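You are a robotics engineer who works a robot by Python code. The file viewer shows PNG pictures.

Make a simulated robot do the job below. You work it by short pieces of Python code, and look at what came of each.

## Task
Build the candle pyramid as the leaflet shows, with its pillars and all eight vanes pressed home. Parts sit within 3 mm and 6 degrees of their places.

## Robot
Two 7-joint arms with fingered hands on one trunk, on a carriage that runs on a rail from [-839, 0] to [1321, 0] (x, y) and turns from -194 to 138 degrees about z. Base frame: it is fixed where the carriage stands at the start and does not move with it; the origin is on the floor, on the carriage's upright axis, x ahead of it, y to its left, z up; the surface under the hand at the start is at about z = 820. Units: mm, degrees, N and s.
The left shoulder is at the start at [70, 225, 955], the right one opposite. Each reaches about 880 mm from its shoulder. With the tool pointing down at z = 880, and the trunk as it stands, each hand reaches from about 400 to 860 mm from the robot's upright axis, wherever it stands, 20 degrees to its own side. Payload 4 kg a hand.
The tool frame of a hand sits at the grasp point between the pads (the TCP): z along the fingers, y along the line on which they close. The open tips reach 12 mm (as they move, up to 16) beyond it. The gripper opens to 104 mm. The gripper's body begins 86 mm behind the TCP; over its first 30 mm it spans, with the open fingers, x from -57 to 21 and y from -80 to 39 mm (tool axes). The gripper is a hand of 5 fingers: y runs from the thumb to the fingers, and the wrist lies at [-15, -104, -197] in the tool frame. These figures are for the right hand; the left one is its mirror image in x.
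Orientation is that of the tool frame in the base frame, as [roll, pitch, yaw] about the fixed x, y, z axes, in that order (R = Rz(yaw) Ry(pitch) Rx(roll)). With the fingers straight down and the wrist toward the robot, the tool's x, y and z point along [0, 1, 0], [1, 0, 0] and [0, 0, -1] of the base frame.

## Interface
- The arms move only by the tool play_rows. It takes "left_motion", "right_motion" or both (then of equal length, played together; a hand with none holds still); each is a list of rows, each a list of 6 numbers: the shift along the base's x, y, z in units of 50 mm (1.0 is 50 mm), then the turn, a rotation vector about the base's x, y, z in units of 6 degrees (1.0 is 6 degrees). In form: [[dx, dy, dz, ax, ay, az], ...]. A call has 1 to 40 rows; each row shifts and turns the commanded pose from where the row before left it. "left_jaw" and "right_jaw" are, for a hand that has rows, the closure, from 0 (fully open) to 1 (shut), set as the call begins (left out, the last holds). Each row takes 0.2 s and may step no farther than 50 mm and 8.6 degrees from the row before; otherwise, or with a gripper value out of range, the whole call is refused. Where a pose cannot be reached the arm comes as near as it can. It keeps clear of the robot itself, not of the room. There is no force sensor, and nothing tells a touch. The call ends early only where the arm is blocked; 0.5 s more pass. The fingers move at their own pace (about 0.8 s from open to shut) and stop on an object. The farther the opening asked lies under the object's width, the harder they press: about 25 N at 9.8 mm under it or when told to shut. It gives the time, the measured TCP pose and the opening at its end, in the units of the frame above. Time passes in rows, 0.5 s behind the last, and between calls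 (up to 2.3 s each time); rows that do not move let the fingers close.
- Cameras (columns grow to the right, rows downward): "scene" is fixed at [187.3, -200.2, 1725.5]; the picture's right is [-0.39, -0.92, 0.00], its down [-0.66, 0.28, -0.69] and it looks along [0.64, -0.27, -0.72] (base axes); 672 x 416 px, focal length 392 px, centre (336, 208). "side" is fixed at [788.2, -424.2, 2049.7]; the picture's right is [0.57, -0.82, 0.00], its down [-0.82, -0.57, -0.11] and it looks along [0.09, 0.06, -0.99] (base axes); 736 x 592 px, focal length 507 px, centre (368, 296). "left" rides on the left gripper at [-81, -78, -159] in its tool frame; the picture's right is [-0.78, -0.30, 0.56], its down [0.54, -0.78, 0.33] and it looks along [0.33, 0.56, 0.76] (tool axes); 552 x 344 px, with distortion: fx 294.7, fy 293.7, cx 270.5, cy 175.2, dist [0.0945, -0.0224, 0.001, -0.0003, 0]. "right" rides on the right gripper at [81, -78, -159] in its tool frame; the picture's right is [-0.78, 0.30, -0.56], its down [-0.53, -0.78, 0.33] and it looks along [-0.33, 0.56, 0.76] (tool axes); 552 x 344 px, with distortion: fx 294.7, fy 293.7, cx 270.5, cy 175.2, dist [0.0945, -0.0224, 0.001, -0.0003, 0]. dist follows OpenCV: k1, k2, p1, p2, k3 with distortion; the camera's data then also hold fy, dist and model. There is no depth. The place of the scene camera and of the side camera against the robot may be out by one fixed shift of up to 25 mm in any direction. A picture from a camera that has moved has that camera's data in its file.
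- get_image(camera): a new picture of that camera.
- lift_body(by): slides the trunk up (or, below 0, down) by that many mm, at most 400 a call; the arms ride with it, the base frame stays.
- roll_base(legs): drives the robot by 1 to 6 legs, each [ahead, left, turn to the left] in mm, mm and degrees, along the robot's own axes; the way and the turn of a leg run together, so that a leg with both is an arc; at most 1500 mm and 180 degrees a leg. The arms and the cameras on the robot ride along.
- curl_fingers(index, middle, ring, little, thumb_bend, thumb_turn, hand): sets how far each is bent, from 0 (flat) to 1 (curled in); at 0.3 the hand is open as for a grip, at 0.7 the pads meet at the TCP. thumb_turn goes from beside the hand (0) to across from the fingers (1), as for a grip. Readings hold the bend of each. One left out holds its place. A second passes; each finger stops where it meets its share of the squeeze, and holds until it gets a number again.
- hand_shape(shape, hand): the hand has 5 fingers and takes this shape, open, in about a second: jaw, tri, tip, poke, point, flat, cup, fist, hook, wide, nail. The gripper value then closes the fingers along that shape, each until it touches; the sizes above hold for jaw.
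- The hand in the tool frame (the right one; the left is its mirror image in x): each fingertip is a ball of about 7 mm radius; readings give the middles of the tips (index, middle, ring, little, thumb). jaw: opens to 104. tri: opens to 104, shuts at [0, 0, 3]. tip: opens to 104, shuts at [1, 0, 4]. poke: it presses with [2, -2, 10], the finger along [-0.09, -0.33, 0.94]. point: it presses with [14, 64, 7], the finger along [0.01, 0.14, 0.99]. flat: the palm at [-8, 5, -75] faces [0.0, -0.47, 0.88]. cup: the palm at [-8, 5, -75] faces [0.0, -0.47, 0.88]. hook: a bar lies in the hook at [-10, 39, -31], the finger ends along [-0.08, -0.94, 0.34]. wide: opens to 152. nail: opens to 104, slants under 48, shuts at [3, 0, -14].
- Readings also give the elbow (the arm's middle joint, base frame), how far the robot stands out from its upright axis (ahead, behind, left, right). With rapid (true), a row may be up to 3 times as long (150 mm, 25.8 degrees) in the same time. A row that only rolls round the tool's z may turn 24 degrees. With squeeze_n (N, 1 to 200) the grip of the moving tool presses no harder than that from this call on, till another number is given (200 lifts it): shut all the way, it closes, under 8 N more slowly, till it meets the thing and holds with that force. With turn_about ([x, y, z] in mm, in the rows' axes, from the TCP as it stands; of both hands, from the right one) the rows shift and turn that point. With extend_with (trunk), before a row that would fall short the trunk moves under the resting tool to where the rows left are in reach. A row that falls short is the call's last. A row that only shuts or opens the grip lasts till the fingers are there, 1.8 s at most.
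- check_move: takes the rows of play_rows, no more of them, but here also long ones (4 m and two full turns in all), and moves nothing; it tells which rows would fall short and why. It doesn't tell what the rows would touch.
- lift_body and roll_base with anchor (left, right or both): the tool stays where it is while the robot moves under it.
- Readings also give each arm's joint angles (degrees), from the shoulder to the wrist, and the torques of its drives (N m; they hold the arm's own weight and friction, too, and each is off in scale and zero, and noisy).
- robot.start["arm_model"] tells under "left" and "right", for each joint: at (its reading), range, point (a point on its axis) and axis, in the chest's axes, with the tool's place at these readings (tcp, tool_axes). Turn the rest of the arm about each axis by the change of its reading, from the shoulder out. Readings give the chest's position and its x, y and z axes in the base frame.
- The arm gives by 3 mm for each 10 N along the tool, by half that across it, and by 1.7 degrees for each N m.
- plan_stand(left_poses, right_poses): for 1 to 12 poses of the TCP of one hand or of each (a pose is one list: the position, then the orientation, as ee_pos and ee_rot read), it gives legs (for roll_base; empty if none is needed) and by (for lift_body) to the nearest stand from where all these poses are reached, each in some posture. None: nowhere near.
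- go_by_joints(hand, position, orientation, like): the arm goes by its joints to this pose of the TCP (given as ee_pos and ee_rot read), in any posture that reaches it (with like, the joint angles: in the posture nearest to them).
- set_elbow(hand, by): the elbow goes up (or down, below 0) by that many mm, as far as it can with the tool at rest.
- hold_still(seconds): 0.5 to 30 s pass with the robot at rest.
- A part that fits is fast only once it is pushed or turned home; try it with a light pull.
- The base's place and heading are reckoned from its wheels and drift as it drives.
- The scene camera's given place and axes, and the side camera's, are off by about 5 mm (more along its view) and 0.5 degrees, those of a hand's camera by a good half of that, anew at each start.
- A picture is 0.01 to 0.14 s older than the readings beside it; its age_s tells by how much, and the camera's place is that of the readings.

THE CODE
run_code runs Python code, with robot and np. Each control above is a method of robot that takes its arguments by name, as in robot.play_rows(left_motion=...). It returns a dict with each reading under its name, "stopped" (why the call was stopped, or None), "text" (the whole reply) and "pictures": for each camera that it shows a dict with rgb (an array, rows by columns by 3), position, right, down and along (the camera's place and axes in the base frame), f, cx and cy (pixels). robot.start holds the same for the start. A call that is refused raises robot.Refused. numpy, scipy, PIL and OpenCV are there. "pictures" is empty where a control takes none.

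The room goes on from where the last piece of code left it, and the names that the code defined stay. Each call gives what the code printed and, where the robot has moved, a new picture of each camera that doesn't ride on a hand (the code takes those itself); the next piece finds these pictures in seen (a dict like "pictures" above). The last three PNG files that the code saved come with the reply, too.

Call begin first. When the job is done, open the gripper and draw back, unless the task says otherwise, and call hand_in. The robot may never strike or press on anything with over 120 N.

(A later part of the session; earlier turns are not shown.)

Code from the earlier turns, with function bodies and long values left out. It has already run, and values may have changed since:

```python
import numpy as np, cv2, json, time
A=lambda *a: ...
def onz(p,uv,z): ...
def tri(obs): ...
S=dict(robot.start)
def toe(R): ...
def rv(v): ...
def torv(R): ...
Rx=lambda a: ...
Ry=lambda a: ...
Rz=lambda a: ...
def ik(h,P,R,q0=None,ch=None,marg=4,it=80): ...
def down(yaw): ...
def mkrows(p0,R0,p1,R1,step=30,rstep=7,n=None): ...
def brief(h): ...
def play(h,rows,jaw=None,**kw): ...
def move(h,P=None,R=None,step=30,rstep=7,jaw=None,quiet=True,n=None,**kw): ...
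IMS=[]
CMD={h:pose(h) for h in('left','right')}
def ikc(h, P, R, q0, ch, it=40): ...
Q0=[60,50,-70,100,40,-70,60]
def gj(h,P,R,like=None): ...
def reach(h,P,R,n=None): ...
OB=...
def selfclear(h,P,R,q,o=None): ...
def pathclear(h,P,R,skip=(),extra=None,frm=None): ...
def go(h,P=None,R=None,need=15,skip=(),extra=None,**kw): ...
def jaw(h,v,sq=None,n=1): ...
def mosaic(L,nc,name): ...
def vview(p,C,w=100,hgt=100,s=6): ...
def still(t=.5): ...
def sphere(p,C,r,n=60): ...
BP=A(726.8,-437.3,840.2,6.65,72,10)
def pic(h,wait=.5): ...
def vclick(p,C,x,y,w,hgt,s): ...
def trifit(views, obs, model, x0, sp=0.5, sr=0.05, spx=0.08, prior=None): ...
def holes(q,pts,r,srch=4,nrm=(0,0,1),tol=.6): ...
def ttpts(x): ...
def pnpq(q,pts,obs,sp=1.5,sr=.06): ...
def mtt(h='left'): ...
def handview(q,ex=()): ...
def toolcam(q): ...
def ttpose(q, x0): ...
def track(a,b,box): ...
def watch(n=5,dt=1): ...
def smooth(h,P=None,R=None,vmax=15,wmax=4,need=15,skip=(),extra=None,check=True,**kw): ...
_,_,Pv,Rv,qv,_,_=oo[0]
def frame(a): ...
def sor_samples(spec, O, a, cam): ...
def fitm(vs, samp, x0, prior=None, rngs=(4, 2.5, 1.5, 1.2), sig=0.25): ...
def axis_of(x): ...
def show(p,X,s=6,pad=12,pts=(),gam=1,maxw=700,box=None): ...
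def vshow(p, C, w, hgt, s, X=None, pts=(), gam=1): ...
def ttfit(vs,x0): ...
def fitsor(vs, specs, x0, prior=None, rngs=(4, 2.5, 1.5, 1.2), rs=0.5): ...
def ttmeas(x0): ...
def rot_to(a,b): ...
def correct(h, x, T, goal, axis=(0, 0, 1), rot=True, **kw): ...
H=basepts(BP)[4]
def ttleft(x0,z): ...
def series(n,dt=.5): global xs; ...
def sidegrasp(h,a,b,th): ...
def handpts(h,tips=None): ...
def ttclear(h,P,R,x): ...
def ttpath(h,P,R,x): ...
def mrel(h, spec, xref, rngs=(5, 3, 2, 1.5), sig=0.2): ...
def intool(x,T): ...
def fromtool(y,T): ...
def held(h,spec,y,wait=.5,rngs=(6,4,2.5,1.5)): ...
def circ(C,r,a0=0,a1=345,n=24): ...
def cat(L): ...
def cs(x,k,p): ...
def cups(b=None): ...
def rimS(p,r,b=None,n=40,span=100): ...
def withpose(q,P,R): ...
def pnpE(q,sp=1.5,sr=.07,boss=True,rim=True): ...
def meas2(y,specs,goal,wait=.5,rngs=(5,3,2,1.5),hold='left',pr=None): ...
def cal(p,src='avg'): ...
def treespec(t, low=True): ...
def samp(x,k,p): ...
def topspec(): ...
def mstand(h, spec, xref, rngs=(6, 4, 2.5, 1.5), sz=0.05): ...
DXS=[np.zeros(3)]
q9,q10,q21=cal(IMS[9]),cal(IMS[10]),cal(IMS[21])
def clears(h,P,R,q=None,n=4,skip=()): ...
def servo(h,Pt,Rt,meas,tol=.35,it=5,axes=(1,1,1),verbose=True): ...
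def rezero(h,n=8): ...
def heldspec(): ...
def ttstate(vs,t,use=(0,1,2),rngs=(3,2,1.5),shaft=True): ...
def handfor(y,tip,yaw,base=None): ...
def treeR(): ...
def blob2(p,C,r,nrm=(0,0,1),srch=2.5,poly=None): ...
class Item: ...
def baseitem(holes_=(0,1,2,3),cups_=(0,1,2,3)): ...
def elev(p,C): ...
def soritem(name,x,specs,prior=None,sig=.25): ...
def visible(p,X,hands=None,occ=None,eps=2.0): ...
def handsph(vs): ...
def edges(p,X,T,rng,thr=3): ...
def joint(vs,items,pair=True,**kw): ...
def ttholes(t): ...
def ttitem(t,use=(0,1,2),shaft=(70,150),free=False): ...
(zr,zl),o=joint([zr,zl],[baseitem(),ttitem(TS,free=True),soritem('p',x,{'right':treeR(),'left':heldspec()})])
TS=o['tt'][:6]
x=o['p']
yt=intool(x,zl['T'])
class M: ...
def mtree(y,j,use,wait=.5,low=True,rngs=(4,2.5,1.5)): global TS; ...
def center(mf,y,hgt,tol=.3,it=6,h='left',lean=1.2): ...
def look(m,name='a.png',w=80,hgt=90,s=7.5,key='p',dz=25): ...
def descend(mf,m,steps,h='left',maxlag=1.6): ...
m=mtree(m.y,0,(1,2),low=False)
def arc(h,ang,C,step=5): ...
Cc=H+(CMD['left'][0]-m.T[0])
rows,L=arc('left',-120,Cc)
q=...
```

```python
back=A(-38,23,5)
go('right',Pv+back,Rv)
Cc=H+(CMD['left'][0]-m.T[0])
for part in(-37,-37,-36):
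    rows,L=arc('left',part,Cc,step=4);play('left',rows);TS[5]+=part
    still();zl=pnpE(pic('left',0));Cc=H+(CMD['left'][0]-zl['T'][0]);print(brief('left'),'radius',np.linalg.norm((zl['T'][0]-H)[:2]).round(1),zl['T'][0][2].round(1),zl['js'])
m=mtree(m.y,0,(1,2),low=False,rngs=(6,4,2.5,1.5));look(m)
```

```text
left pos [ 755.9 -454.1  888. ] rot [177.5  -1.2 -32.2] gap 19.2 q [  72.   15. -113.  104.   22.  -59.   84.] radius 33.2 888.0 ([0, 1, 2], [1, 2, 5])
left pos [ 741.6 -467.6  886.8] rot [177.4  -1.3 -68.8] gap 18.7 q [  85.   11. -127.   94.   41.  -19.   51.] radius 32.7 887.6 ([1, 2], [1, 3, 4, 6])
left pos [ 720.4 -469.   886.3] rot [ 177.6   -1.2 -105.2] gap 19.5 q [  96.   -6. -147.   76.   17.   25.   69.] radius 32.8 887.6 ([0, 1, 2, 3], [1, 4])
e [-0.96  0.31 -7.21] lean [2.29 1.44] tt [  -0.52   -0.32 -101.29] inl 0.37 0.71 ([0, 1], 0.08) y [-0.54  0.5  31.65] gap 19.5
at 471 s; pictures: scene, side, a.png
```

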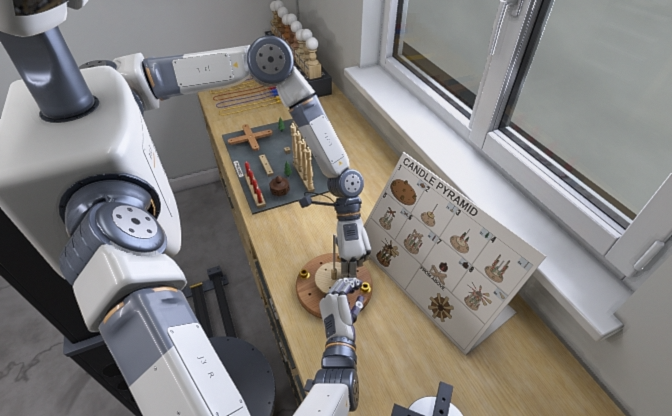

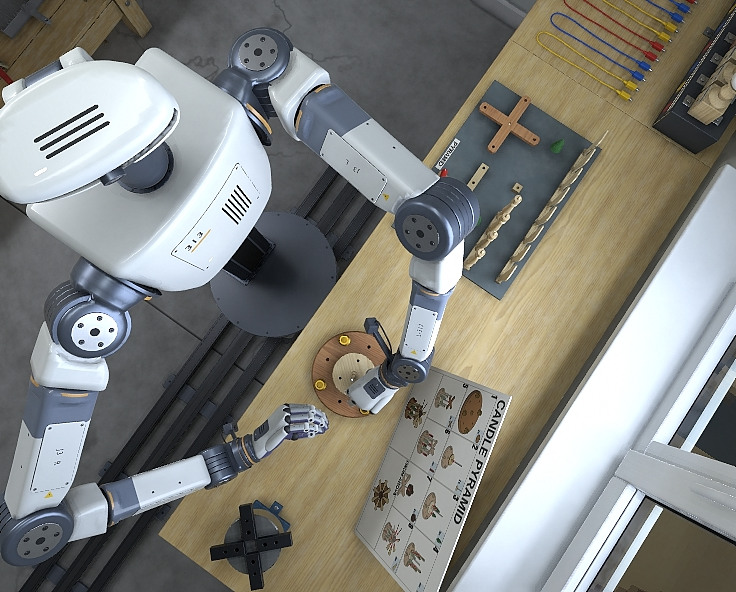

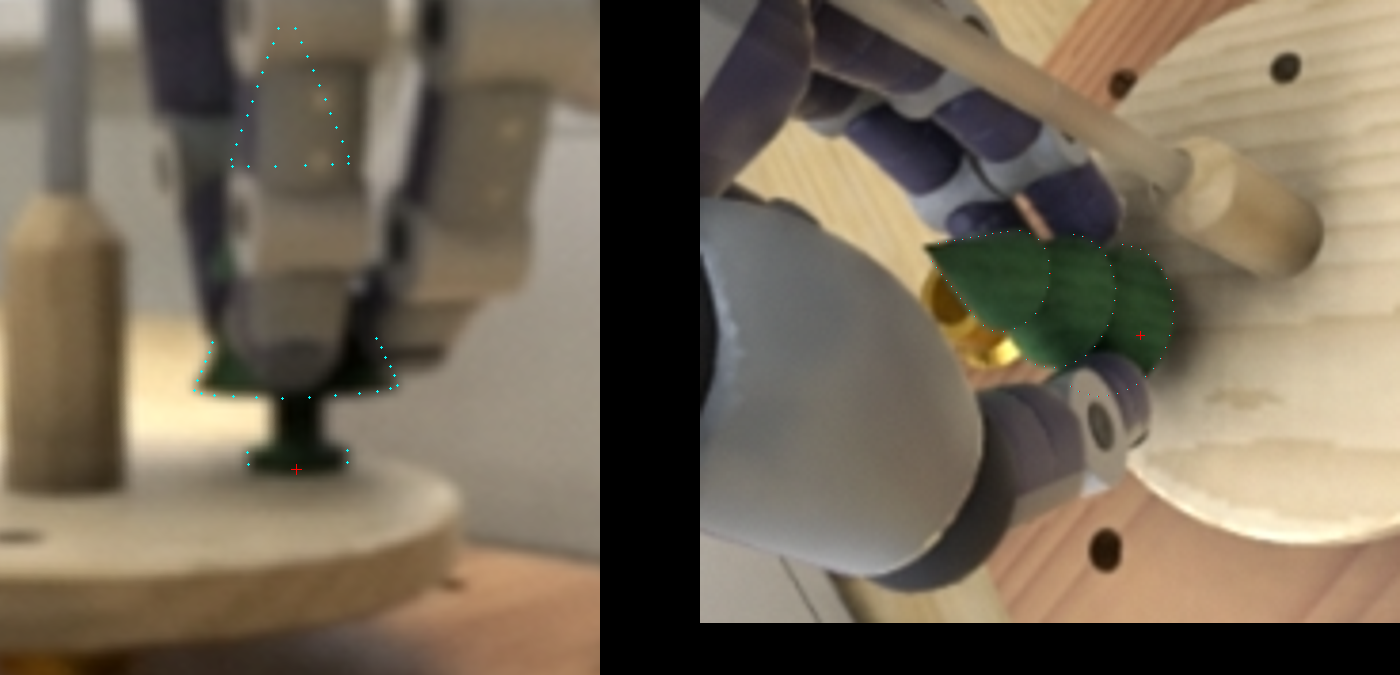

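```python
move('left',CMD['left'][0]+A(0,0,-1.8),n=2);move('left',CMD['left'][0]+A(0,0,1.3),n=2)
jaw('left',.6)
out=CMD['left'][1][:,0]*1.;out[2]=0
smooth('left',CMD['left'][0]+out*4+A(0,0,20),check=False,vmax=6)
smooth('left',CMD['left'][0]+out*10+A(0,0,40),check=False,vmax=10)
OB['tt']=('c',BP[0],BP[1],51,864);OB['trees']=('c',BP[0],BP[1],48,926)
print(pathclear('left',CMD['left'][0]+A(0,0,130),CMD['left'][1]))
smooth('left',CMD['left'][0]+A(0,0,130),need=5,vmax=20)
zr=pnpE(pic('right'));mosaic([vshow(zr,H+A(0,0,40),130,110,6,None,ttholes(TS))],1,'a.png')
go('left',(950,-480,1100),down(-100),quiet=False)
```

```text
((np.float64(27.7), 'shaft'), np.float64(48.5))
Traceback (most recent call last):
  File "code84", line 11, in <module>
    go('left',(950,-480,1100),down(-100),quiet=False)
    ~~^^^^^^^^^^^^^^^^^^^^^^^^^^^^^^^^^^^^^^^^^^^^^^^
  File "code14", line 67, in go
    return mv(h,P,R,**kw)
  File "code13", line 9, in mv
    if not ok: raise RuntimeError(t)
               ^^^^^^^^^^^^^^^^^^^^^
RuntimeError: left hand would fall short: row 10, 11, 12 (row 10: joint 5, 6, 7 at its end (1 is at the shoulder); short by 17.0 mm and 8.0 degrees; another posture of the arm reaches the last pose; with extend_with the robot looks for a place from which the rows are in reach)
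left fingertips at the last pose, as now bent (base frame): [[936.0, -506.0, 1096.0], [954.0, -509.0, 1097.0], [976.0, -477.0, 1155.0], [987.0, -477.0, 1162.0], [955.0, -451.0, 1097.0]]
at 481 s; pictures: scene, side, a.png
```

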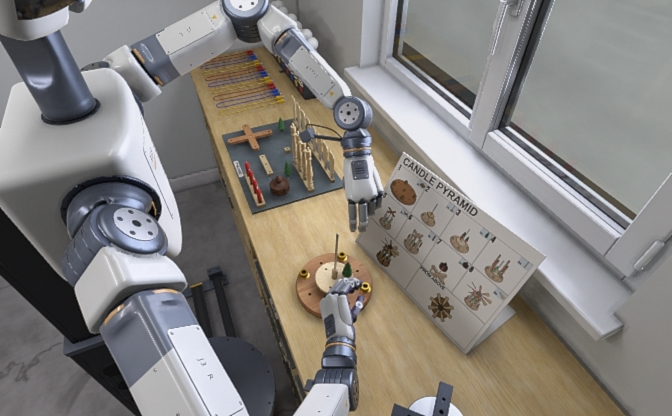

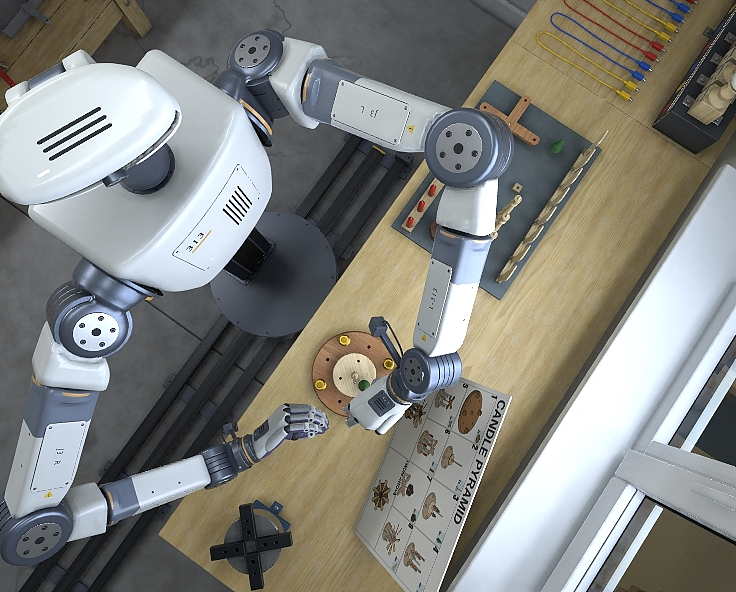

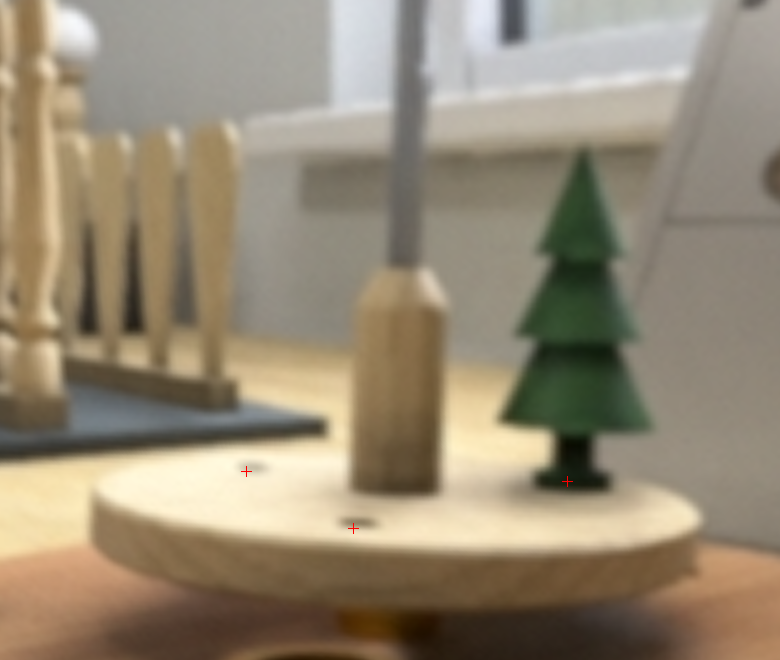

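```python
go('left',(860,-470,1220),quiet=False)
q,m_=ikc('left',A(1000,-470,1220),down(-95),Q0,None);gj('left',A(1000,-470,1220),down(-95),q)
T2=A(1192,-462,826);V=[]
for P,R in[((1190,-420,1040),down(-90)),((1240,-400,1000),Rx(-15)@Ry(15)@down(-120)),((1120,-410,1030),Ry(-10)@down(-60))]:
    try: go('left',P,R,need=15)
    except RuntimeError as e: print(str(e)[:200]);continue
    V.append(pic('left'));print(brief('left'))
mosaic([cv2.resize(q['rgb'],None,fx=1.4,fy=1.4,interpolation=cv2.INTER_CUBIC) for q in V],2,'a.png')
```

```text
left pos [ 858.5 -470.6 1220.2] rot [ 177.4   -1.2 -105. ] gap 42.0 q [ 126.   31. -122.   98.  -24.   54.  112.] err [-1.5 -0.6  0.2] [0.09 0.11 0.02]
left pos [ 999.9 -469.2 1219.4] rot [-180.     0.    -5.1] gap 42.0 q [114.  57. -96. 130.  75. -79.  70.] None elbow [1320.7, -247.8, 1394.2]
left pos [1191.3 -418.  1039.9] rot [-179.8    0.1    0. ] gap 42.0 q [  92.   94. -108.  132.   50.  -51.   52.]
left pos [1240.1 -399.7 1001. ] rot [159.6   5.2 -32.5] gap 42.0 q [ 103.  107. -129.  112.  138.  -26.  -69.]
left pos [1119.  -409.5 1030.7] rot [174.9  -8.5  30.4] gap 42.0 q [  93.   63. -117.  140.   35.  -96.  110.]
at 496 s; pictures: scene, side, a.png
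```

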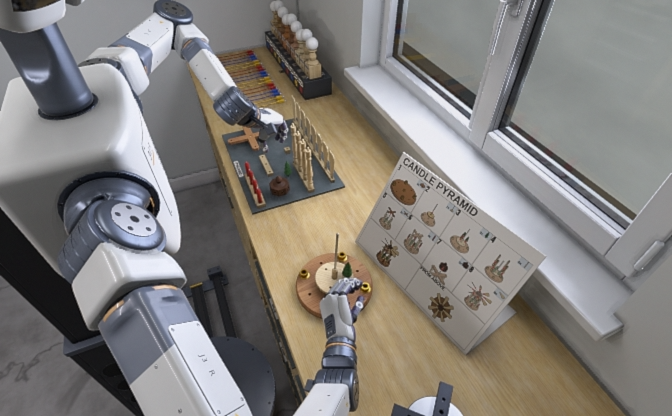

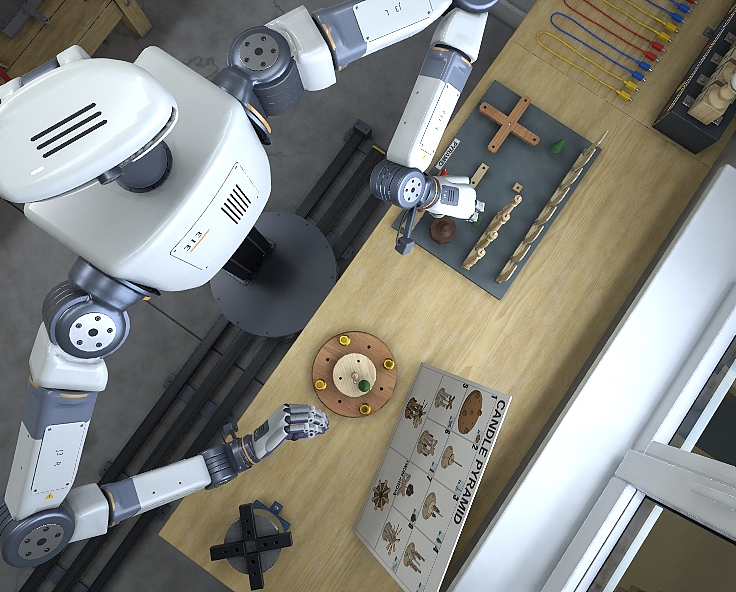

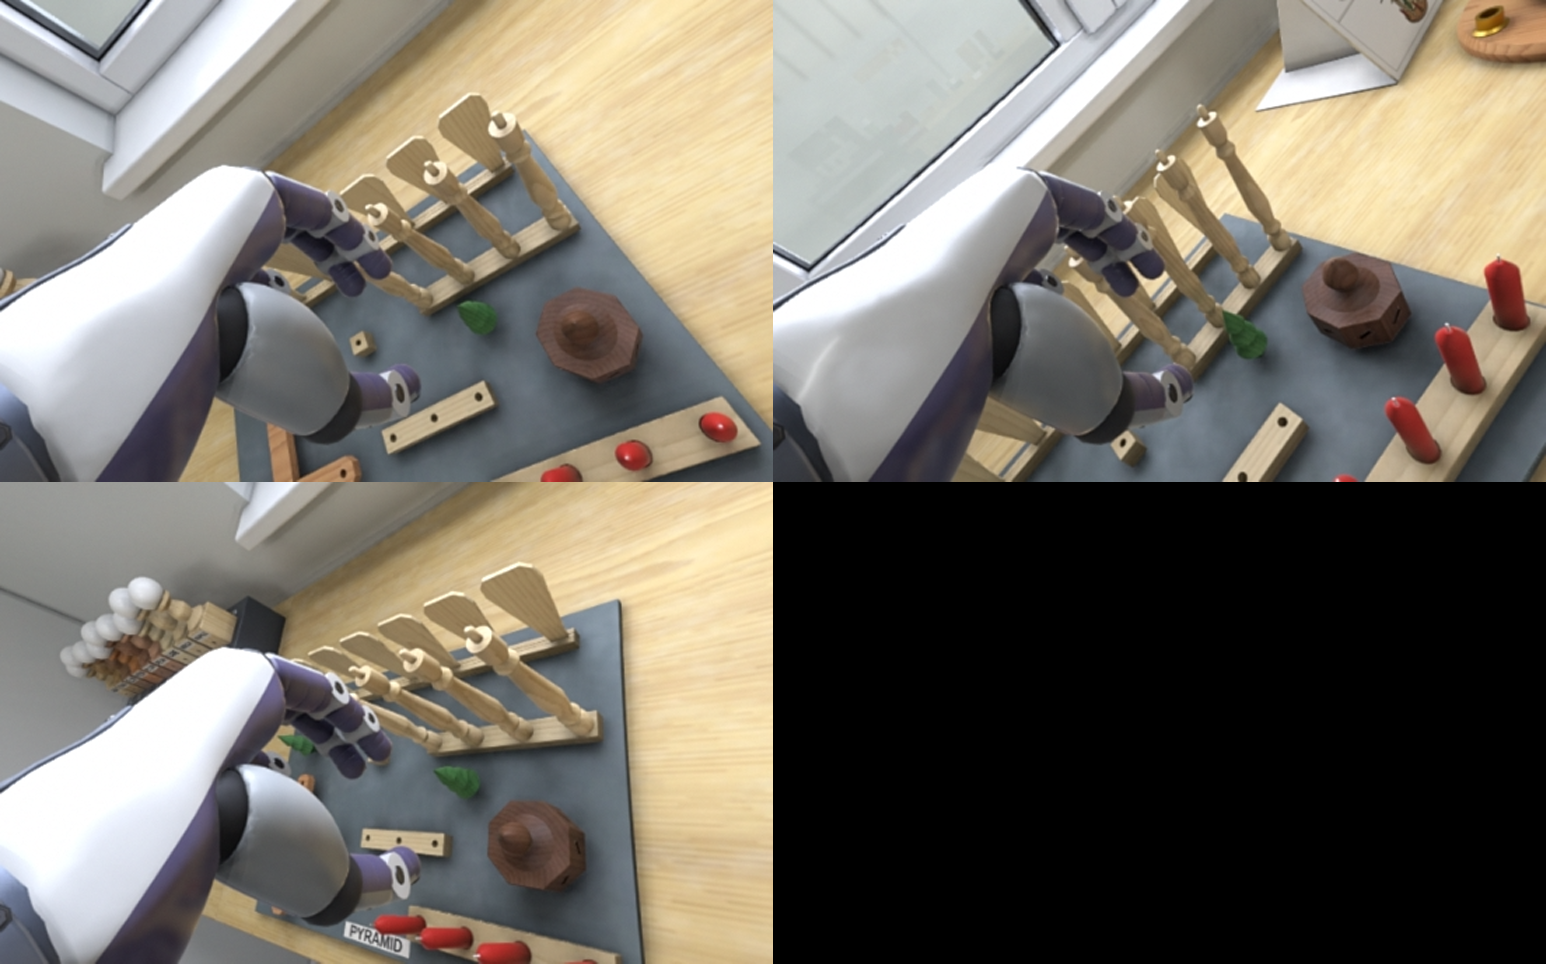

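```python
X2,e=tri([(V[0],A(458,305)/1.4),(V[1],A(1223-773,311)/1.4),(V[2],A(434,769-482)/1.4)]);print(X2,e)
Xb=X2-A(0,0,69)
vs,o=joint(V,[soritem('p',np.r_[Xb,0,0],lambda p:topspec(),lambda x:x[3:5]/.1)],pair=False,sp=.5);xtr=o['p'];print(xtr,o['inl'],o['D'][:,:3]);V=vs
for u in[[(498,115),(1202-773,107),(468,629-482)],[(428,164),(1160-773,151),(406,652-482)],[(370,207),None,(352,669-482)]]:
    print('pillar',*tri([(v,A(p)/1.4) for v,p in zip(V,u) if p]))
print('hub',*tri([(V[0],A(573,322)/1.4),(V[1],A(1332-773,264)/1.4),(V[2],A(502,838-482)/1.4)]))
print('candle',*tri([(V[0],A(720,428)/1.4),(V[1],A(1499-773,259)/1.4)]))
```

```text
[1194.   -465.08  895.81] [array([ 0.4, -0.4]), array([-0. ,  0.3]), array([-0.4,  0.1])]
[1193.34 -465.35  830.01   -0.02   -0.05] {'l.p': 0.91} [[ 0.25  0.05 -0.27]
 [-0.2   0.33  1.11]
 [-0.03 -0.53 -0.04]]
pillar [1095.17 -508.7  1004.4 ] [array([ 0.4, -1.1]), array([-0.6,  0.3]), array([0.2, 1.2])]
pillar [1141.51 -509.79 1003.47] [array([ 1.8, -1.1]), array([-0.2,  1. ]), array([-1.5, -0.1])]
pillar [1189.72 -509.99 1002.97] [array([-0.2, -0.2]), array([0.1, 0.3])]
hub [1127.72 -414.34  900.54] [array([0.5, 1.1]), array([ 0.4, -0.2]), array([-0.2, -1.4])]
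candle [1096.46 -339.11  904.06] [array([0.1, 0. ]), array([-0.1,  0. ])]
at 496 s; pictures: none, as the robot has not moved
```

```python
print('mat',*tri([(V[0],A(527,131)/1.4),(V[1],A(1224-773,215)/1.4),(V[2],A(619,601-482)/1.4)]))
PIL=[(1095.2+47*j,-509.5) for j in range(4)]
for j,P in enumerate(PIL):OB['p%d'%j]=('c',P[0],P[1],10.5,993);OB['pp%d'%j]=('c',P[0],P[1],4,1006)
OB['prack']=('b',(1080,-524,800),(1252,-495,842));OB['mat']=('b',(1075,-620,800),(1548,-300,829))
OB['hub']=('c',1127.7,-414.3,35,872);OB['knob']=('c',1127.7,-414.3,12,902);OB['candles']=('b',(1085,-349,800),(1255,-329,906));OB['t2']=('c',1193.3,-465.3,14,898)
OB['t3']=('c',1474,-530,17,898)
Pg=xtr[:3]+A(0,0,31);tips=A(S['left_fingertips'])
for yaw in range(-40,41,10):
  for lean in(0,8):
    R=Rx(-lean)@down(yaw);q,m_=ikc('left',Pg,R,[60,40,-90,110,30,-90,130],None,it=8);print(yaw,lean,clears('left',Pg,R,q,4,skip=('t2','mat','table')),round(m_),q.round())
```

```text
mat [1071.8 -624.7  826. ] [array([-1.3,  0.3]), array([ 1.1, -0.2]), array([ 0.2, -0.5])]
-40 0 [(-2.6, 'p3'), (2.0, 'hub'), (2.7, 'p2'), (3.9, 'pp3')] 36 [ 50.  62. -88. 108.  23. -77. 115.]
-40 8 [(0.3, 'hub'), (0.6, 'p3'), (7.1, 'pp3'), (9.4, 'p2')] 33 [ 35.  63. -75. 111.  10. -77. 118.]
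-30 0 [(-3.5, 'pp0'), (-3.4, 'p3'), (2.2, 'hub'), (3.1, 'pp3')] 32 [ 56.  59. -95. 107.  28. -83. 124.]
-30 8 [(0.3, 'hub'), (0.7, 'p3'), (7.2, 'pp3'), (12.4, 'prack')] 32 [ 37.  60. -76. 110.  14. -83. 124.]
-20 0 [(-7.8, 'pp0'), (-0.1, 'p3'), (4.3, 'hub'), (5.0, 'p0')] 28 [ 60.  56. -98. 104.  34. -87. 133.]
-20 8 [(1.5, 'pp0'), (2.4, 'hub'), (4.6, 'p3'), (11.1, 'pp3')] 27 [ 44.  58. -82. 108.  20. -88. 134.]
-10 0 [(-0.8, 'pp0'), (5.9, 'p3'), (7.1, 'p0'), (8.0, 'hub')] 25 [  63.   53. -101.  101.   40.  -90.  141.]
-10 8 [(-0.4, 'pp0'), (6.1, 'hub'), (10.9, 'p3'), (12.6, 'p0')] 23 [ 48.  56. -84. 105.  27. -92. 142.]
0 0 [(10.3, 'pp0'), (11.4, 'p3'), (13.0, 'hub'), (13.8, 'p1')] 22 [  64.   51. -100.   98.   46.  -93.  147.]
0 8 [(6.9, 'pp0'), (11.2, 'hub'), (12.6, 'pp1'), (16.3, 'p0')] 19 [ 49.  54. -84. 102.  32. -96. 148.]
10 0 [(6.4, 'p1'), (9.1, 'pp0'), (9.6, 'pp1'), (11.4, 'p2')] 18 [  65.   49. -100.   94.   52.  -96.  154.]
10 8 [(12.2, 'pp1'), (17.1, 'hub'), (19.8, 'pp0'), (20.1, 'p1')] 16 [ 48.  52. -80.  99.  37. -99. 154.]
20 0 [(-1.0, 'p1'), (-0.8, 'pp1'), (0.4, 'pp0'), (6.1, 'p0')] 13 [ 63.  48. -97.  90.  57. -99. 159.]
20 8 [(15.6, 'pp0'), (17.4, 'p1'), (17.5, 'pp1'), (18.6, 'prack')] 12 [  45.   50.  -74.   96.   40. -103.  158.]
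30 0 [(-10.8, 'pp1'), (-8.1, 'p1'), (-3.0, 'pp0'), (1.6, 'p0')] 8 [  60.   46.  -90.   86.   59. -103.  164.]
30 8 [(7.6, 'pp0'), (8.0, 'pp1'), (9.2, 'p1'), (15.1, 'p0')] 8 [  42.   48.  -67.   92.   42. -107.  163.]
40 0 [(-19.2, 'pp1'), (-14.4, 'p1'), (-2.0, 'pp0'), (0.6, 'p2')] 3 [  56.   45.  -84.   82.   61. -106.  169.]
40 8 [(-2.0, 'pp1'), (1.9, 'p1'), (4.7, 'pp0'), (10.9, 'p2')] 4 [  39.   45.  -59.   89.   43. -111.  167.]
at 496 s; pictures: none, as the robot has not moved
```

```python
def approach_tree(xtr,Rg,skip,h='left',hi=170):
    Pg=xtr[:3]+A(0,0,32)-Rg@A(0,.7,0);DXS[0]=np.zeros(3);m=lambda:mstand(h,topspec(),xtr)
    go(h,Pg+A(0,0,hi),Rg,need=8,quiet=False)
    print(pathclear(h,Pg,Rg,skip=skip));assert reach(h,Pg,Rg)[0]
    smooth(h,Pg+A(0,0,100),need=5,vmax=15)
    z=servo(h,Pg+A(0,0,100),Rg,m,tol=1.2,it=3,axes=(1,1,.6))
    smooth(h,CMD[h][0]+A(0,0,-45),check=False,vmax=10)
    z=servo(h,Pg+A(0,0,55),Rg,m,tol=1,it=3,axes=(1,1,.6))
    return Pg,m,z
def finish_tree(Pg,Rg,m,h='left'):
    smooth(h,CMD[h][0]+A(0,0,-32),check=False,vmax=8)
    z=servo(h,Pg+A(0,0,23),Rg,m,tol=.9,it=3,axes=(1,1,.6))
    smooth(h,CMD[h][0]+A(0,0,-23),check=False,vmax=6)
    return servo(h,Pg,Rg,m,tol=.7,it=4,axes=(1,1,.6))
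xtr=np.r_[xtr[:2],828.3,0,0];vs,o=joint(V,[soritem('p',xtr,lambda p:topspec(),lambda x:np.r_[x[3:5]/.1,(x[2]-828.3)/.3])],pair=False,sp=.6);xtr=np.r_[o['p'][:3],0,0];print(xtr)
Rg=Rx(-2)@down(2);jaw('left',.62)
go('left',(1190,-440,1070),need=15)
Pg,mm,z=approach_tree(xtr,Rg,('t2','mat','table'),hi=200)
mosaic([cv2.resize(z['rgb'],None,fx=2,fy=2,interpolation=cv2.INTER_CUBIC)],1,'a.png')
```

```text
[1193.39 -465.5   828.4     0.      0.  ]
left pos [1192.  -463.8 1060.3] rot [-179.8    2.3   92.3] gap 40.2 q [  95.   60. -106.  116.   65. -108.  147.] err [-0.69  1.72 -0.1 ] [-0.31  0.12  0.29]
((np.float64(11.4), 'pp0'), np.float64(402.7))
servo 0 [0.39 0.91 0.02] [ 0.21 -0.11 -0.06] 0.88
servo 0 [-0.4   4.12  0.47] [ 0.22 -0.14 -0.11] 0.6
servo 1 [-3.   -1.5   0.02] [ 0.22 -0.1  -0.06] 0.45
servo 2 [3.02 3.55 0.23] [ 0.16 -0.15 -0.07] 0.38
at 509 s; pictures: scene, side, a.png
```

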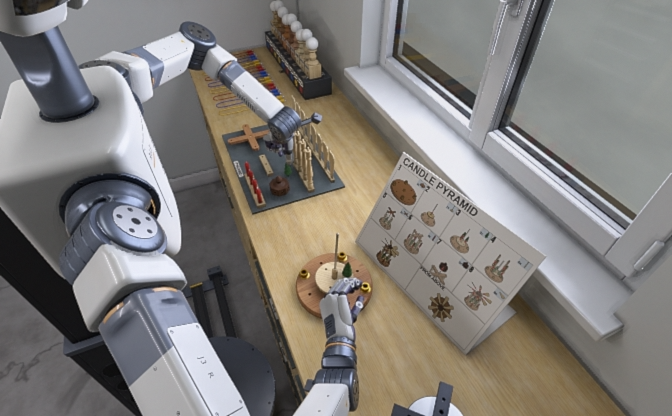

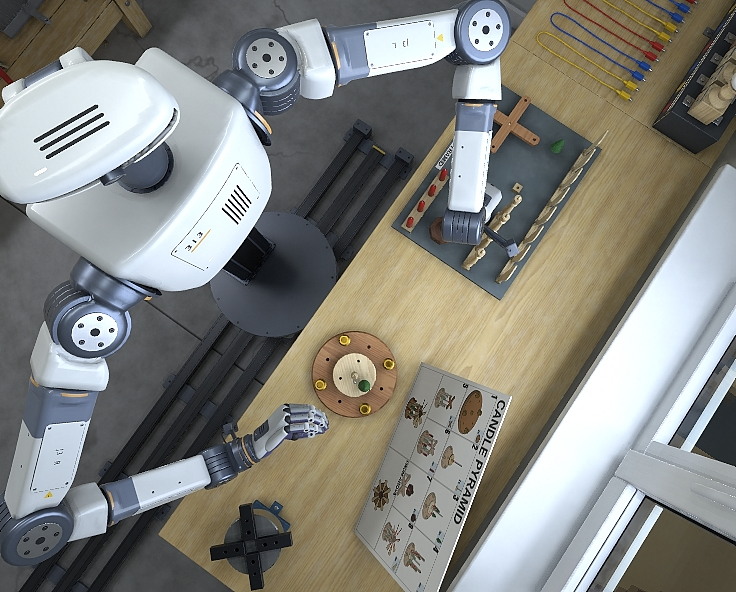

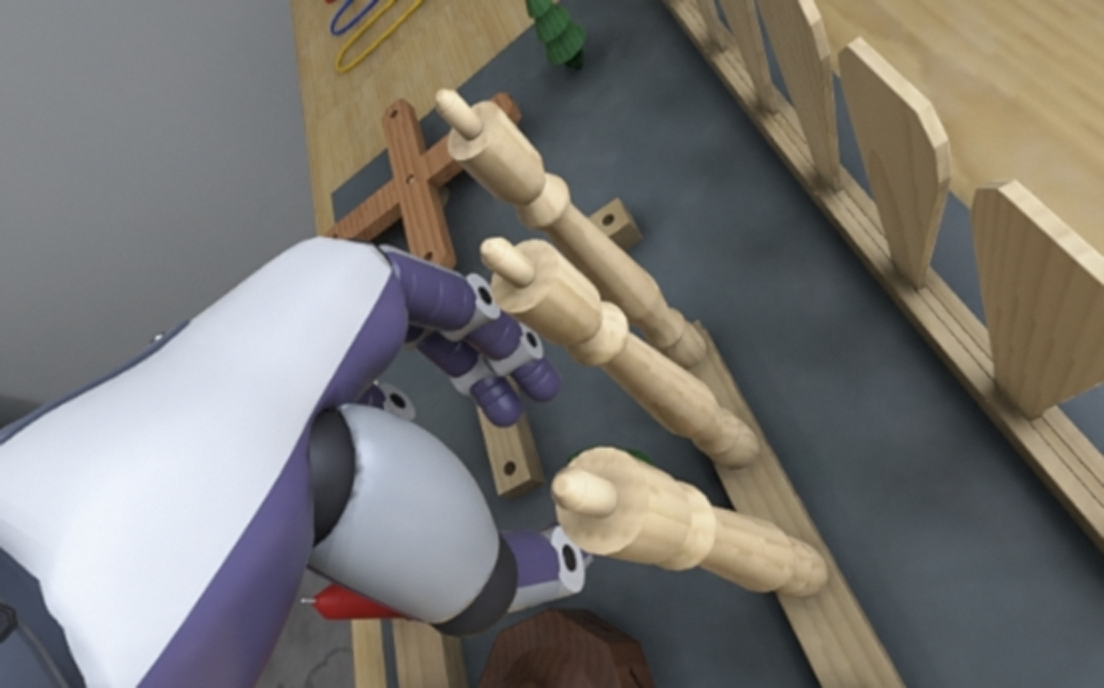

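```python
def servo(h,Pt,Rt,meas,tol=.35,it=5,axes=(1,1,1),verbose=True,minn=.7):
    for k in range(it):
        q=meas();P,R=q['T'];e=(A(Pt)-P)*A(axes);w=torv(Rt@R.T)
        if verbose:print('servo',k,e,w,q.get('n'))
        if q.get('n',1)<minn: print('   poor view, no correction');return q
        if np.linalg.norm(e)<tol or k==it-1: return q
        if np.linalg.norm(e)>6: raise RuntimeError('servo error large')
        w=w if np.linalg.norm(w)>.5 else 0*w
        p0,R0=CMD[h];play(h,mkrows(p0,R0,p0+e*(1 if np.linalg.norm(e)>1.5 else .7),rv(w)@R0))
smooth('left',Pg+A(0,1,100),check=False,vmax=10);DXS[0]=np.zeros(3)
z=servo('left',Pg+A(0,0,100),Rg,mm,tol=.7,it=4,axes=(1,1,.6));print(DXS)
smooth('left',CMD['left'][0]+A(0,0,-75),check=False,vmax=10)
z=pic('left');print(z['T'][0]-Pg);a_=cv2.resize(z['rgb'],None,fx=1.5,fy=1.5,interpolation=cv2.INTER_CUBIC)
mosaic([a_],1,'a.png')
```

```text
servo 0 [-0.63 -0.2   0.63] [ 0.24 -0.12 -0.08] 0.81
servo 1 [-0.58 -0.24  0.66] [ 0.24 -0.12 -0.08] 0.83
servo 2 [0.91 0.37 0.3 ] [ 0.22 -0.11 -0.07] 0.86
servo 3 [0.86 0.33 0.3 ] [ 0.22 -0.11 -0.07] 0.86
[array([ 0.13,  1.4 , -0.  ])]
[ 1.14  2.03 25.27]
at 517 s; pictures: scene, side, a.png
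```

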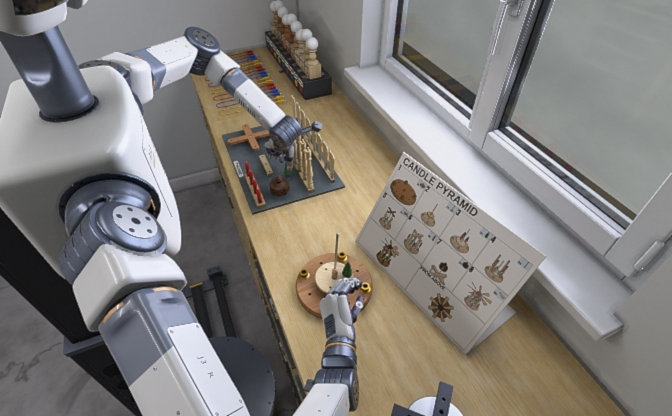

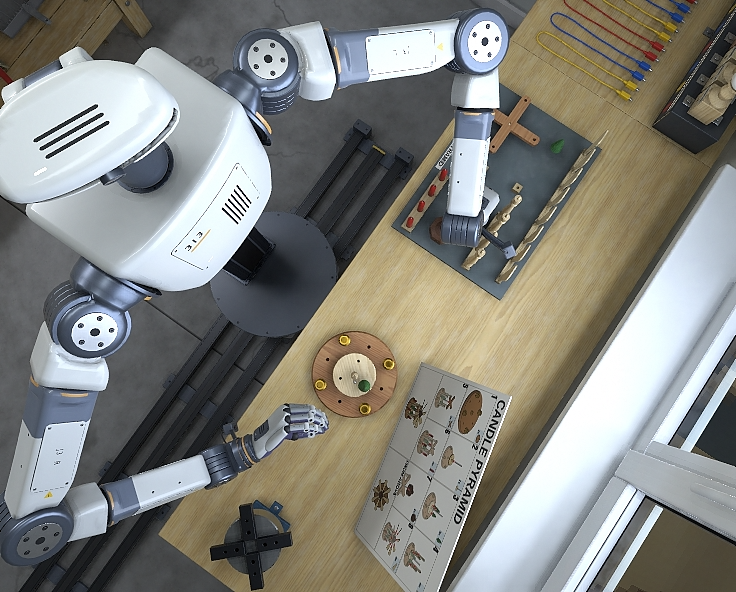

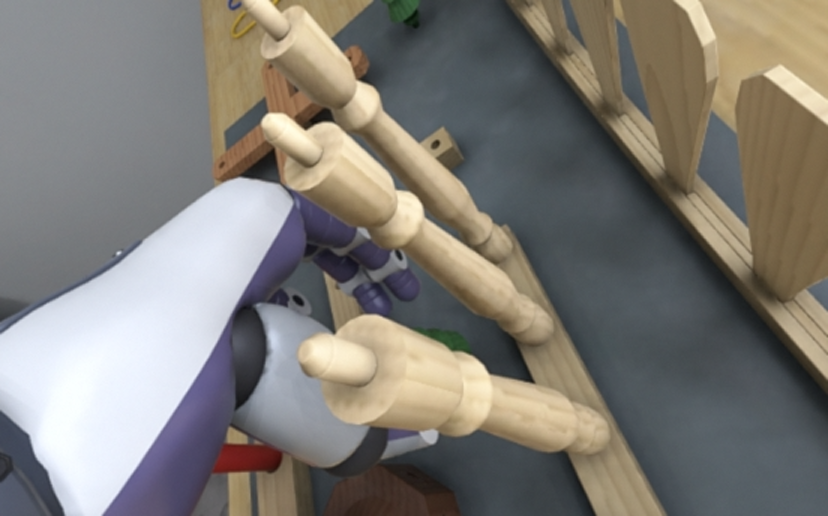

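```python
zlow=z;zhi=cal(IMS[zlow['id']-1])
mosaic([vview(p,(P[0],P[1],920),40,190,5.5) for p,P in[(q21,PIL[0]),(q21,PIL[1]),(zlow,PIL[2]),(zlow,PIL[3]),(q10,PIL[3]),(V[1],PIL[0])]],6,'a.png')
```

```text
at 517 s; pictures: a.png
```

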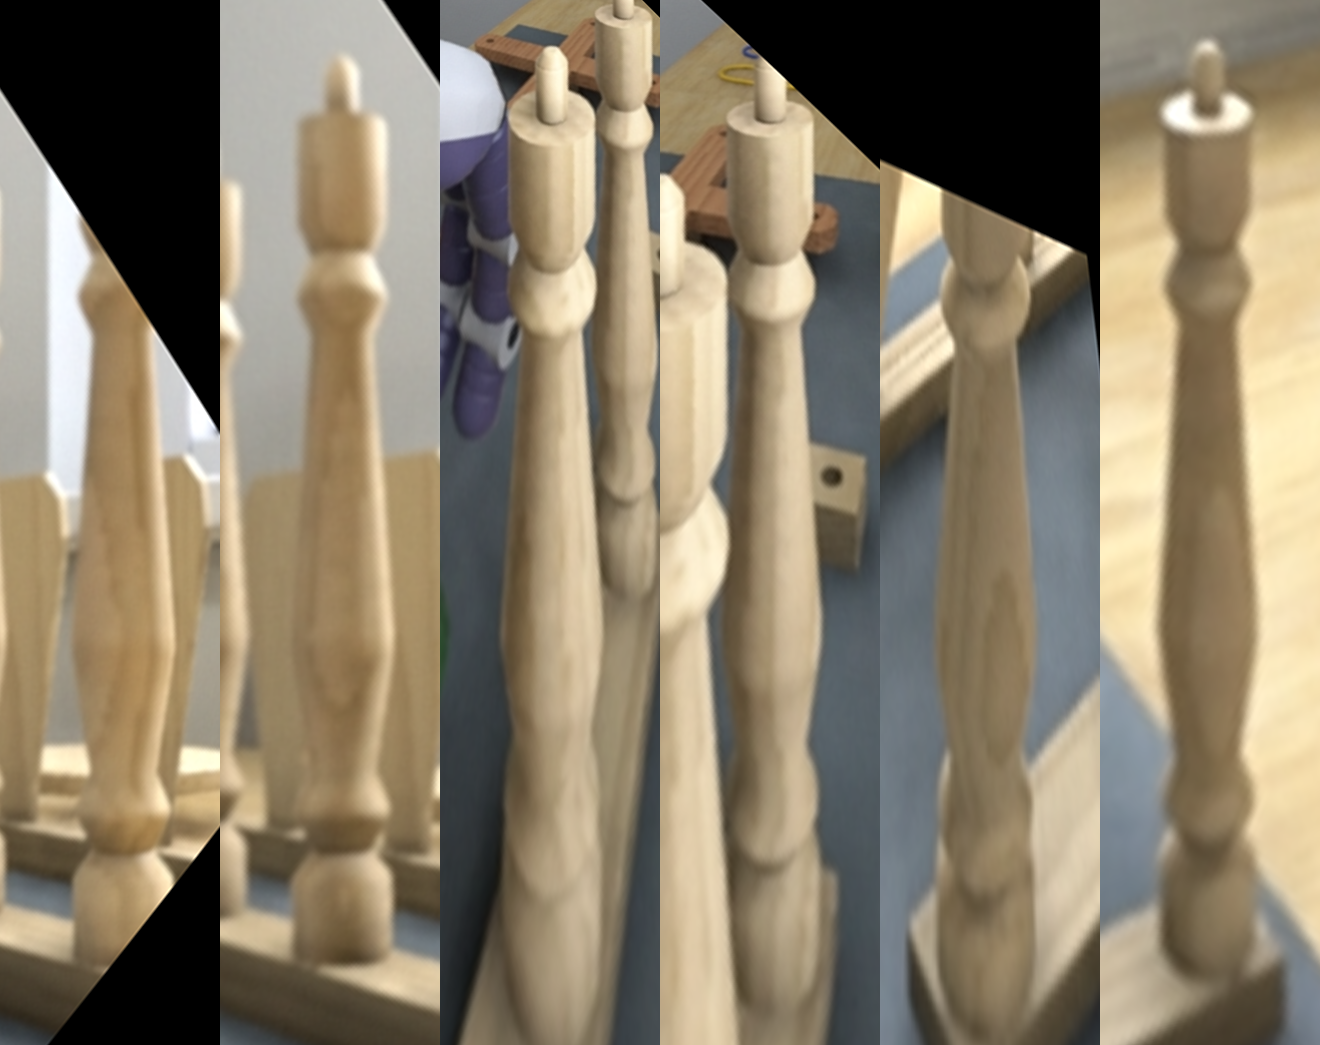

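```python
PSPEC=[('s',2,12,9,9,4),('s',36,54,6.6,8.7,5),('s',60,108,8.8,5.9,14),('s',135,150,8,8,8),('s',154,160,3,3,3)]
def pilitem(name,x,sig=(3,3,1,1,1),spec=None):
    x=A(x);return soritem(name,x,lambda p:(PSPEC if spec is None else spec)+([('c',152,8,100,260,8)] if p['position'][2]>x[2]+175 else []),lambda v:(v-x)/A(sig))
its=[pilitem('p%d'%j,np.r_[PIL[j],841.4,0,0]) for j in(1,2,3)]
blk=onz(zlow,(435/1.5,143/1.5),840)
def ptitem(name,X,r,sig=5): X=A(X);return Item(name,X,None,lambda x:[(x,r,(0,0,1))],lambda x:(x-X)/sig)
vs,o=joint(V+[zhi,zlow],its+[ptitem('blk',blk,3.2)],pair=False,sp=.6)
print({k:o[k] for k in('p1','p2','p3','blk')},o['inl'],o['D'],sep='\n')
vt,ot=joint(vs[:4],its_:=[pilitem('p%d'%j,o['p%d'%j],sig=(.05,)*5) for j in(1,2,3)]+[soritem('p',xtr,lambda p:topspec(),lambda x:np.r_[x[3:5]/.1,(x[2]-828.3)/.5])],pair=False,sp=.6);print(ot['p'],ot['inl'],ot['D'][:,:3])
xtr=np.r_[ot['p'][:3],0,0];Pg=xtr[:3]+A(0,0,32)-Rg@A(0,.7,0);print(vs[-1]['T'][0]-Pg)
LM=o
def mlm():
    (z,),o=joint([pic('left')],[pilitem('p%d'%j,LM['p%d'%j],sig=(.02,)*5) for j in(1,2,3)]+[ptitem('blk',LM['blk'],3.2,.02)],pair=False,sp=1)
    z['n']=max(o['inl']['l.p%d'%j] for j in(1,2,3));z['o']=o;return z
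mosaic([show(vs[-1],np.vstack(list(o['X'][-1].values())),maxw=900)],1,'a.png')
```

```text
{'p1': array([1142.68, -509.05,  841.41,    0.05,    0.05]), 'p2': array([1189.54, -509.21,  841.51,    0.02,    0.09]), 'p3': array([1236.88, -509.48,  841.47,   -0.36,    0.28]), 'blk': array([1321.72, -504.34,  846.89])}
{'l.p1': 0.47, 'l.p2': 0.7, 'l.p3': 0.68, 'l.blk.b': ([0], 0.15)}
[[-0.87 -0.09 -0.55  0.01  0.08 -0.05]
 [ 0.02  1.29 -0.04  0.03 -0.02 -0.01]
 [ 0.87 -0.86 -1.25  0.05 -0.04  0.25]
 [ 0.41  0.12  0.8  -0.04 -0.01  0.  ]
 [-1.08  0.01  0.29 -0.04  0.02  0.  ]]
[1193.83 -464.28  829.35   -0.39   -0.08] {'l.p1': 0.62, 'l.p2': 0.62, 'l.p3': 0.74, 'l.p': 0.79} [[-0.12 -0.05 -0.49]
 [-0.03  0.97 -0.05]
 [ 0.46 -0.14 -0.8 ]
 [ 0.45  0.14  0.72]]
[-0.39  0.82 24.61]
at 517 s; pictures: a.png
```

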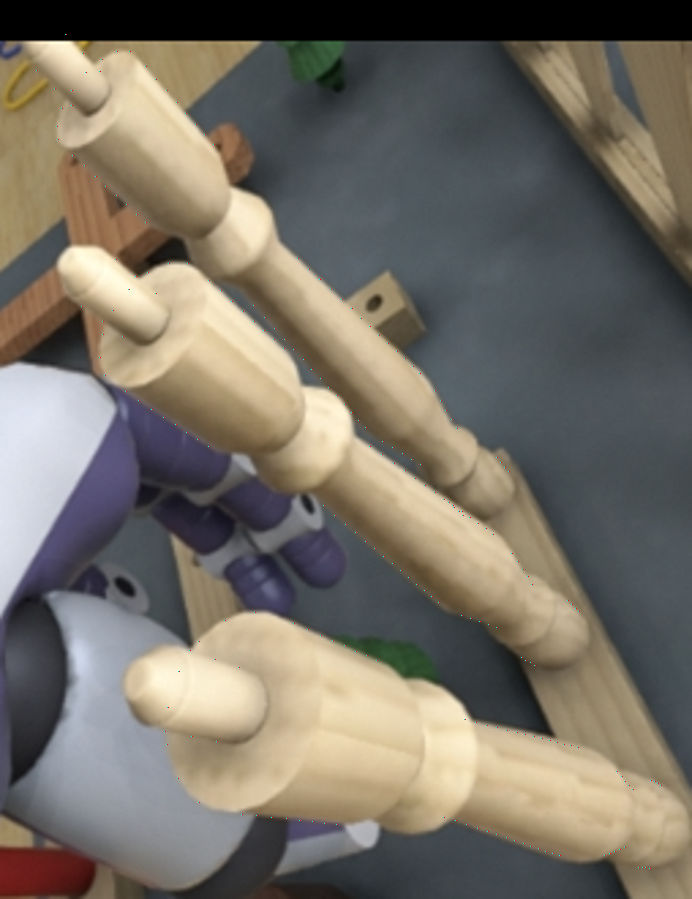

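```python
z=servo('left',Pg+A(0,0,24.6),Rg,mlm,tol=.7,it=3,minn=.5)
smooth('left',CMD['left'][0]+A(0,0,-24.6),check=False,vmax=6)
z=servo('left',Pg,Rg,mlm,tol=.6,it=4,minn=.5);a_=z['rgb']
yt=intool(xtr,z['T'])
jaw('left',.72,sq=7);jaw('left',1,sq=7);still(1);jaw('left',1,sq=10);still(1);q=pic('left');print(S['left_finger_gap'],q['tips'][[0,1,4]].ravel())
mosaic([cv2.resize(v,None,fx=1.4,fy=1.4,interpolation=cv2.INTER_CUBIC) for v in(a_,q['rgb'])],2,'a.png')
```

```text
servo 0 [ 0.34 -0.81 -0.12] [ 0.23 -0.16 -0.11] 0.68
servo 1 [-0.23  0.59 -0.11] [ 0.27 -0.17 -0.08] 0.71
servo 0 [ 0.94  0.52 -0.21] [ 0.27 -0.18 -0.16] 0.63
servo 1 [-0.48 -0.08 -0.27] [ 0.26 -0.18 -0.17] 0.67
18.0 [ -9.1  15.5   3.7   9.7  15.8   3.2  -0.1 -15.7   2.5]
at 527 s; pictures: scene, side, a.png
```

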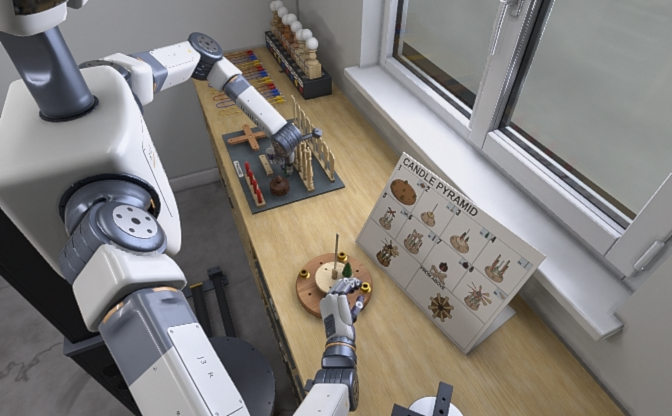

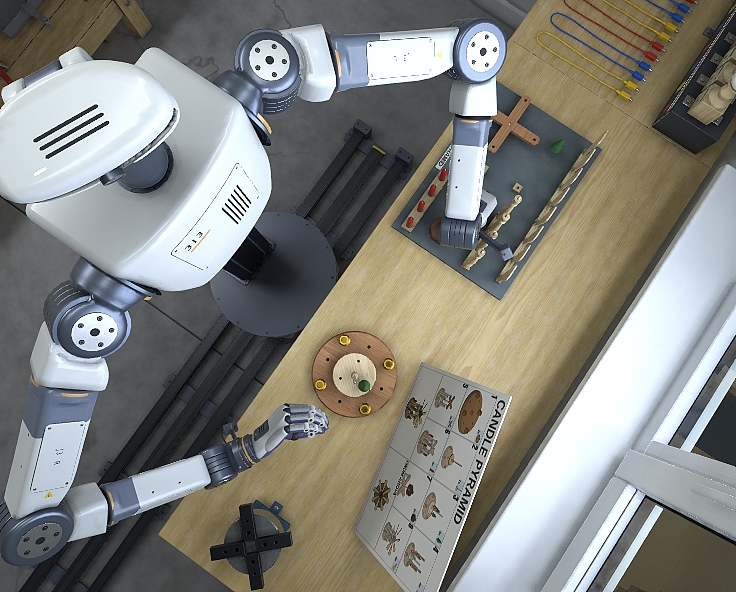

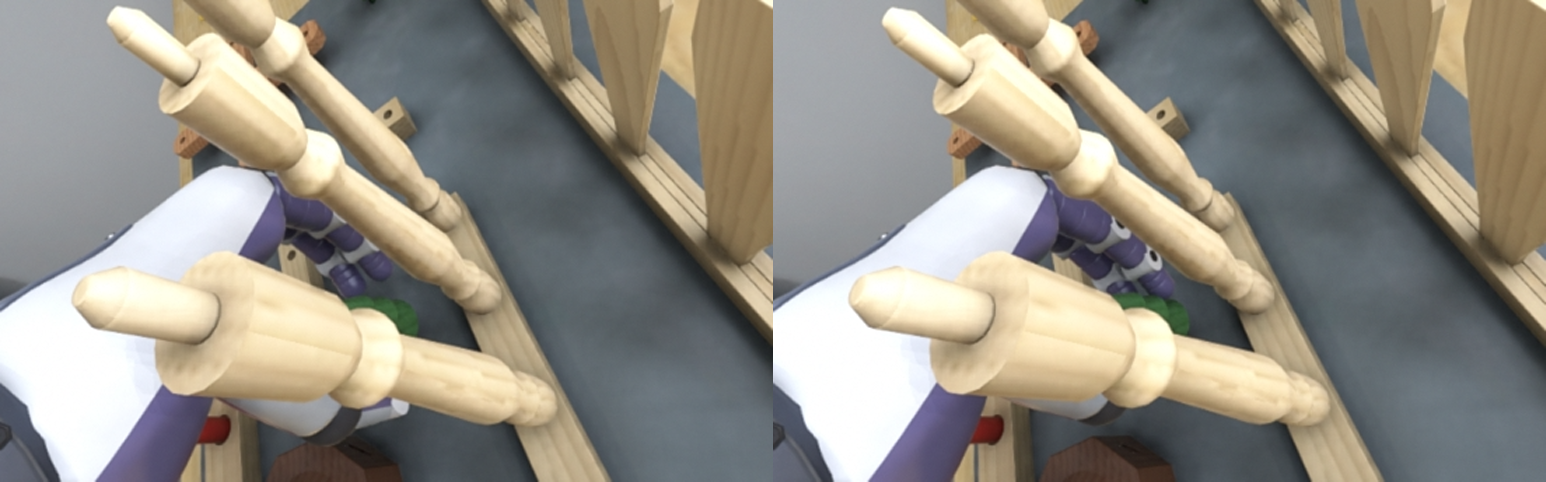

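```python
smooth('left',CMD['left'][0]+A(0,2,30),check=False,vmax=6)
smooth('left',CMD['left'][0]+A(0,6,190),check=False,vmax=15)
del OB['t2'];OB.pop('trees',None)
yt,q,X=held('left',heldspec(),yt);yt,q,X=held('left',heldspec(),yt)
def treeobs(js):
    for j in js:
        c=ttholes(TS)[j];OB['tr%d'%j]=('c',c[0],c[1],14,892);OB['tr%db'%j]=('c',c[0],c[1],8,926)
treeobs([0])
def plan_tree(j,yaws):
    hj=ttholes(TS)[j]
    for yaw in yaws:
        P,R=handfor(yt,hj-A(0,0,7.5),yaw);q,m_=ikc('left',P,R,Q0,None,it=8);print(yaw,clears('left',P,R,q,3,skip=('tt',)),round(m_),round(selfclear('left',P,R,q)))
smooth('left',(1000,-430,1090),down(-60),vmax=25)
go('right',Pv+back*.5,Rv)
plan_tree(1,range(-90,-50,8))
mosaic([show(q,X,pad=40)],1,'a.png')
```

```text
534.4 [ 2.61  0.74 33.08] [ -4.    3.  -99.9] 0.83 16.9 [ -9.1  15.5   3.7   9.7  15.8   3.2  -0.1 -15.7   2.5]
534.9 [ 2.58  0.8  32.97] [ -4.    2.7 -99.9] 0.85 16.9 [ -9.1  15.5   3.7   9.7  15.8   3.2  -0.1 -15.7   2.5]
-90 [(4.7, 'sleeve'), (5.8, 'shaft'), (10.9, 'tr0b')] 27 49
-82 [(6.9, 'sleeve'), (7.3, 'shaft'), (15.4, 'tr0')] 22 37
-74 [(8.8, 'shaft'), (9.3, 'sleeve'), (17.5, 'tr0')] 17 26
-66 [(10.1, 'shaft'), (11.7, 'sleeve'), (19.9, 'tr0')] 12 18
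-58 [(11.4, 'shaft'), (14.1, 'sleeve'), (22.6, 'tr0')] 8 13
at 541 s; pictures: scene, side, a.png
```

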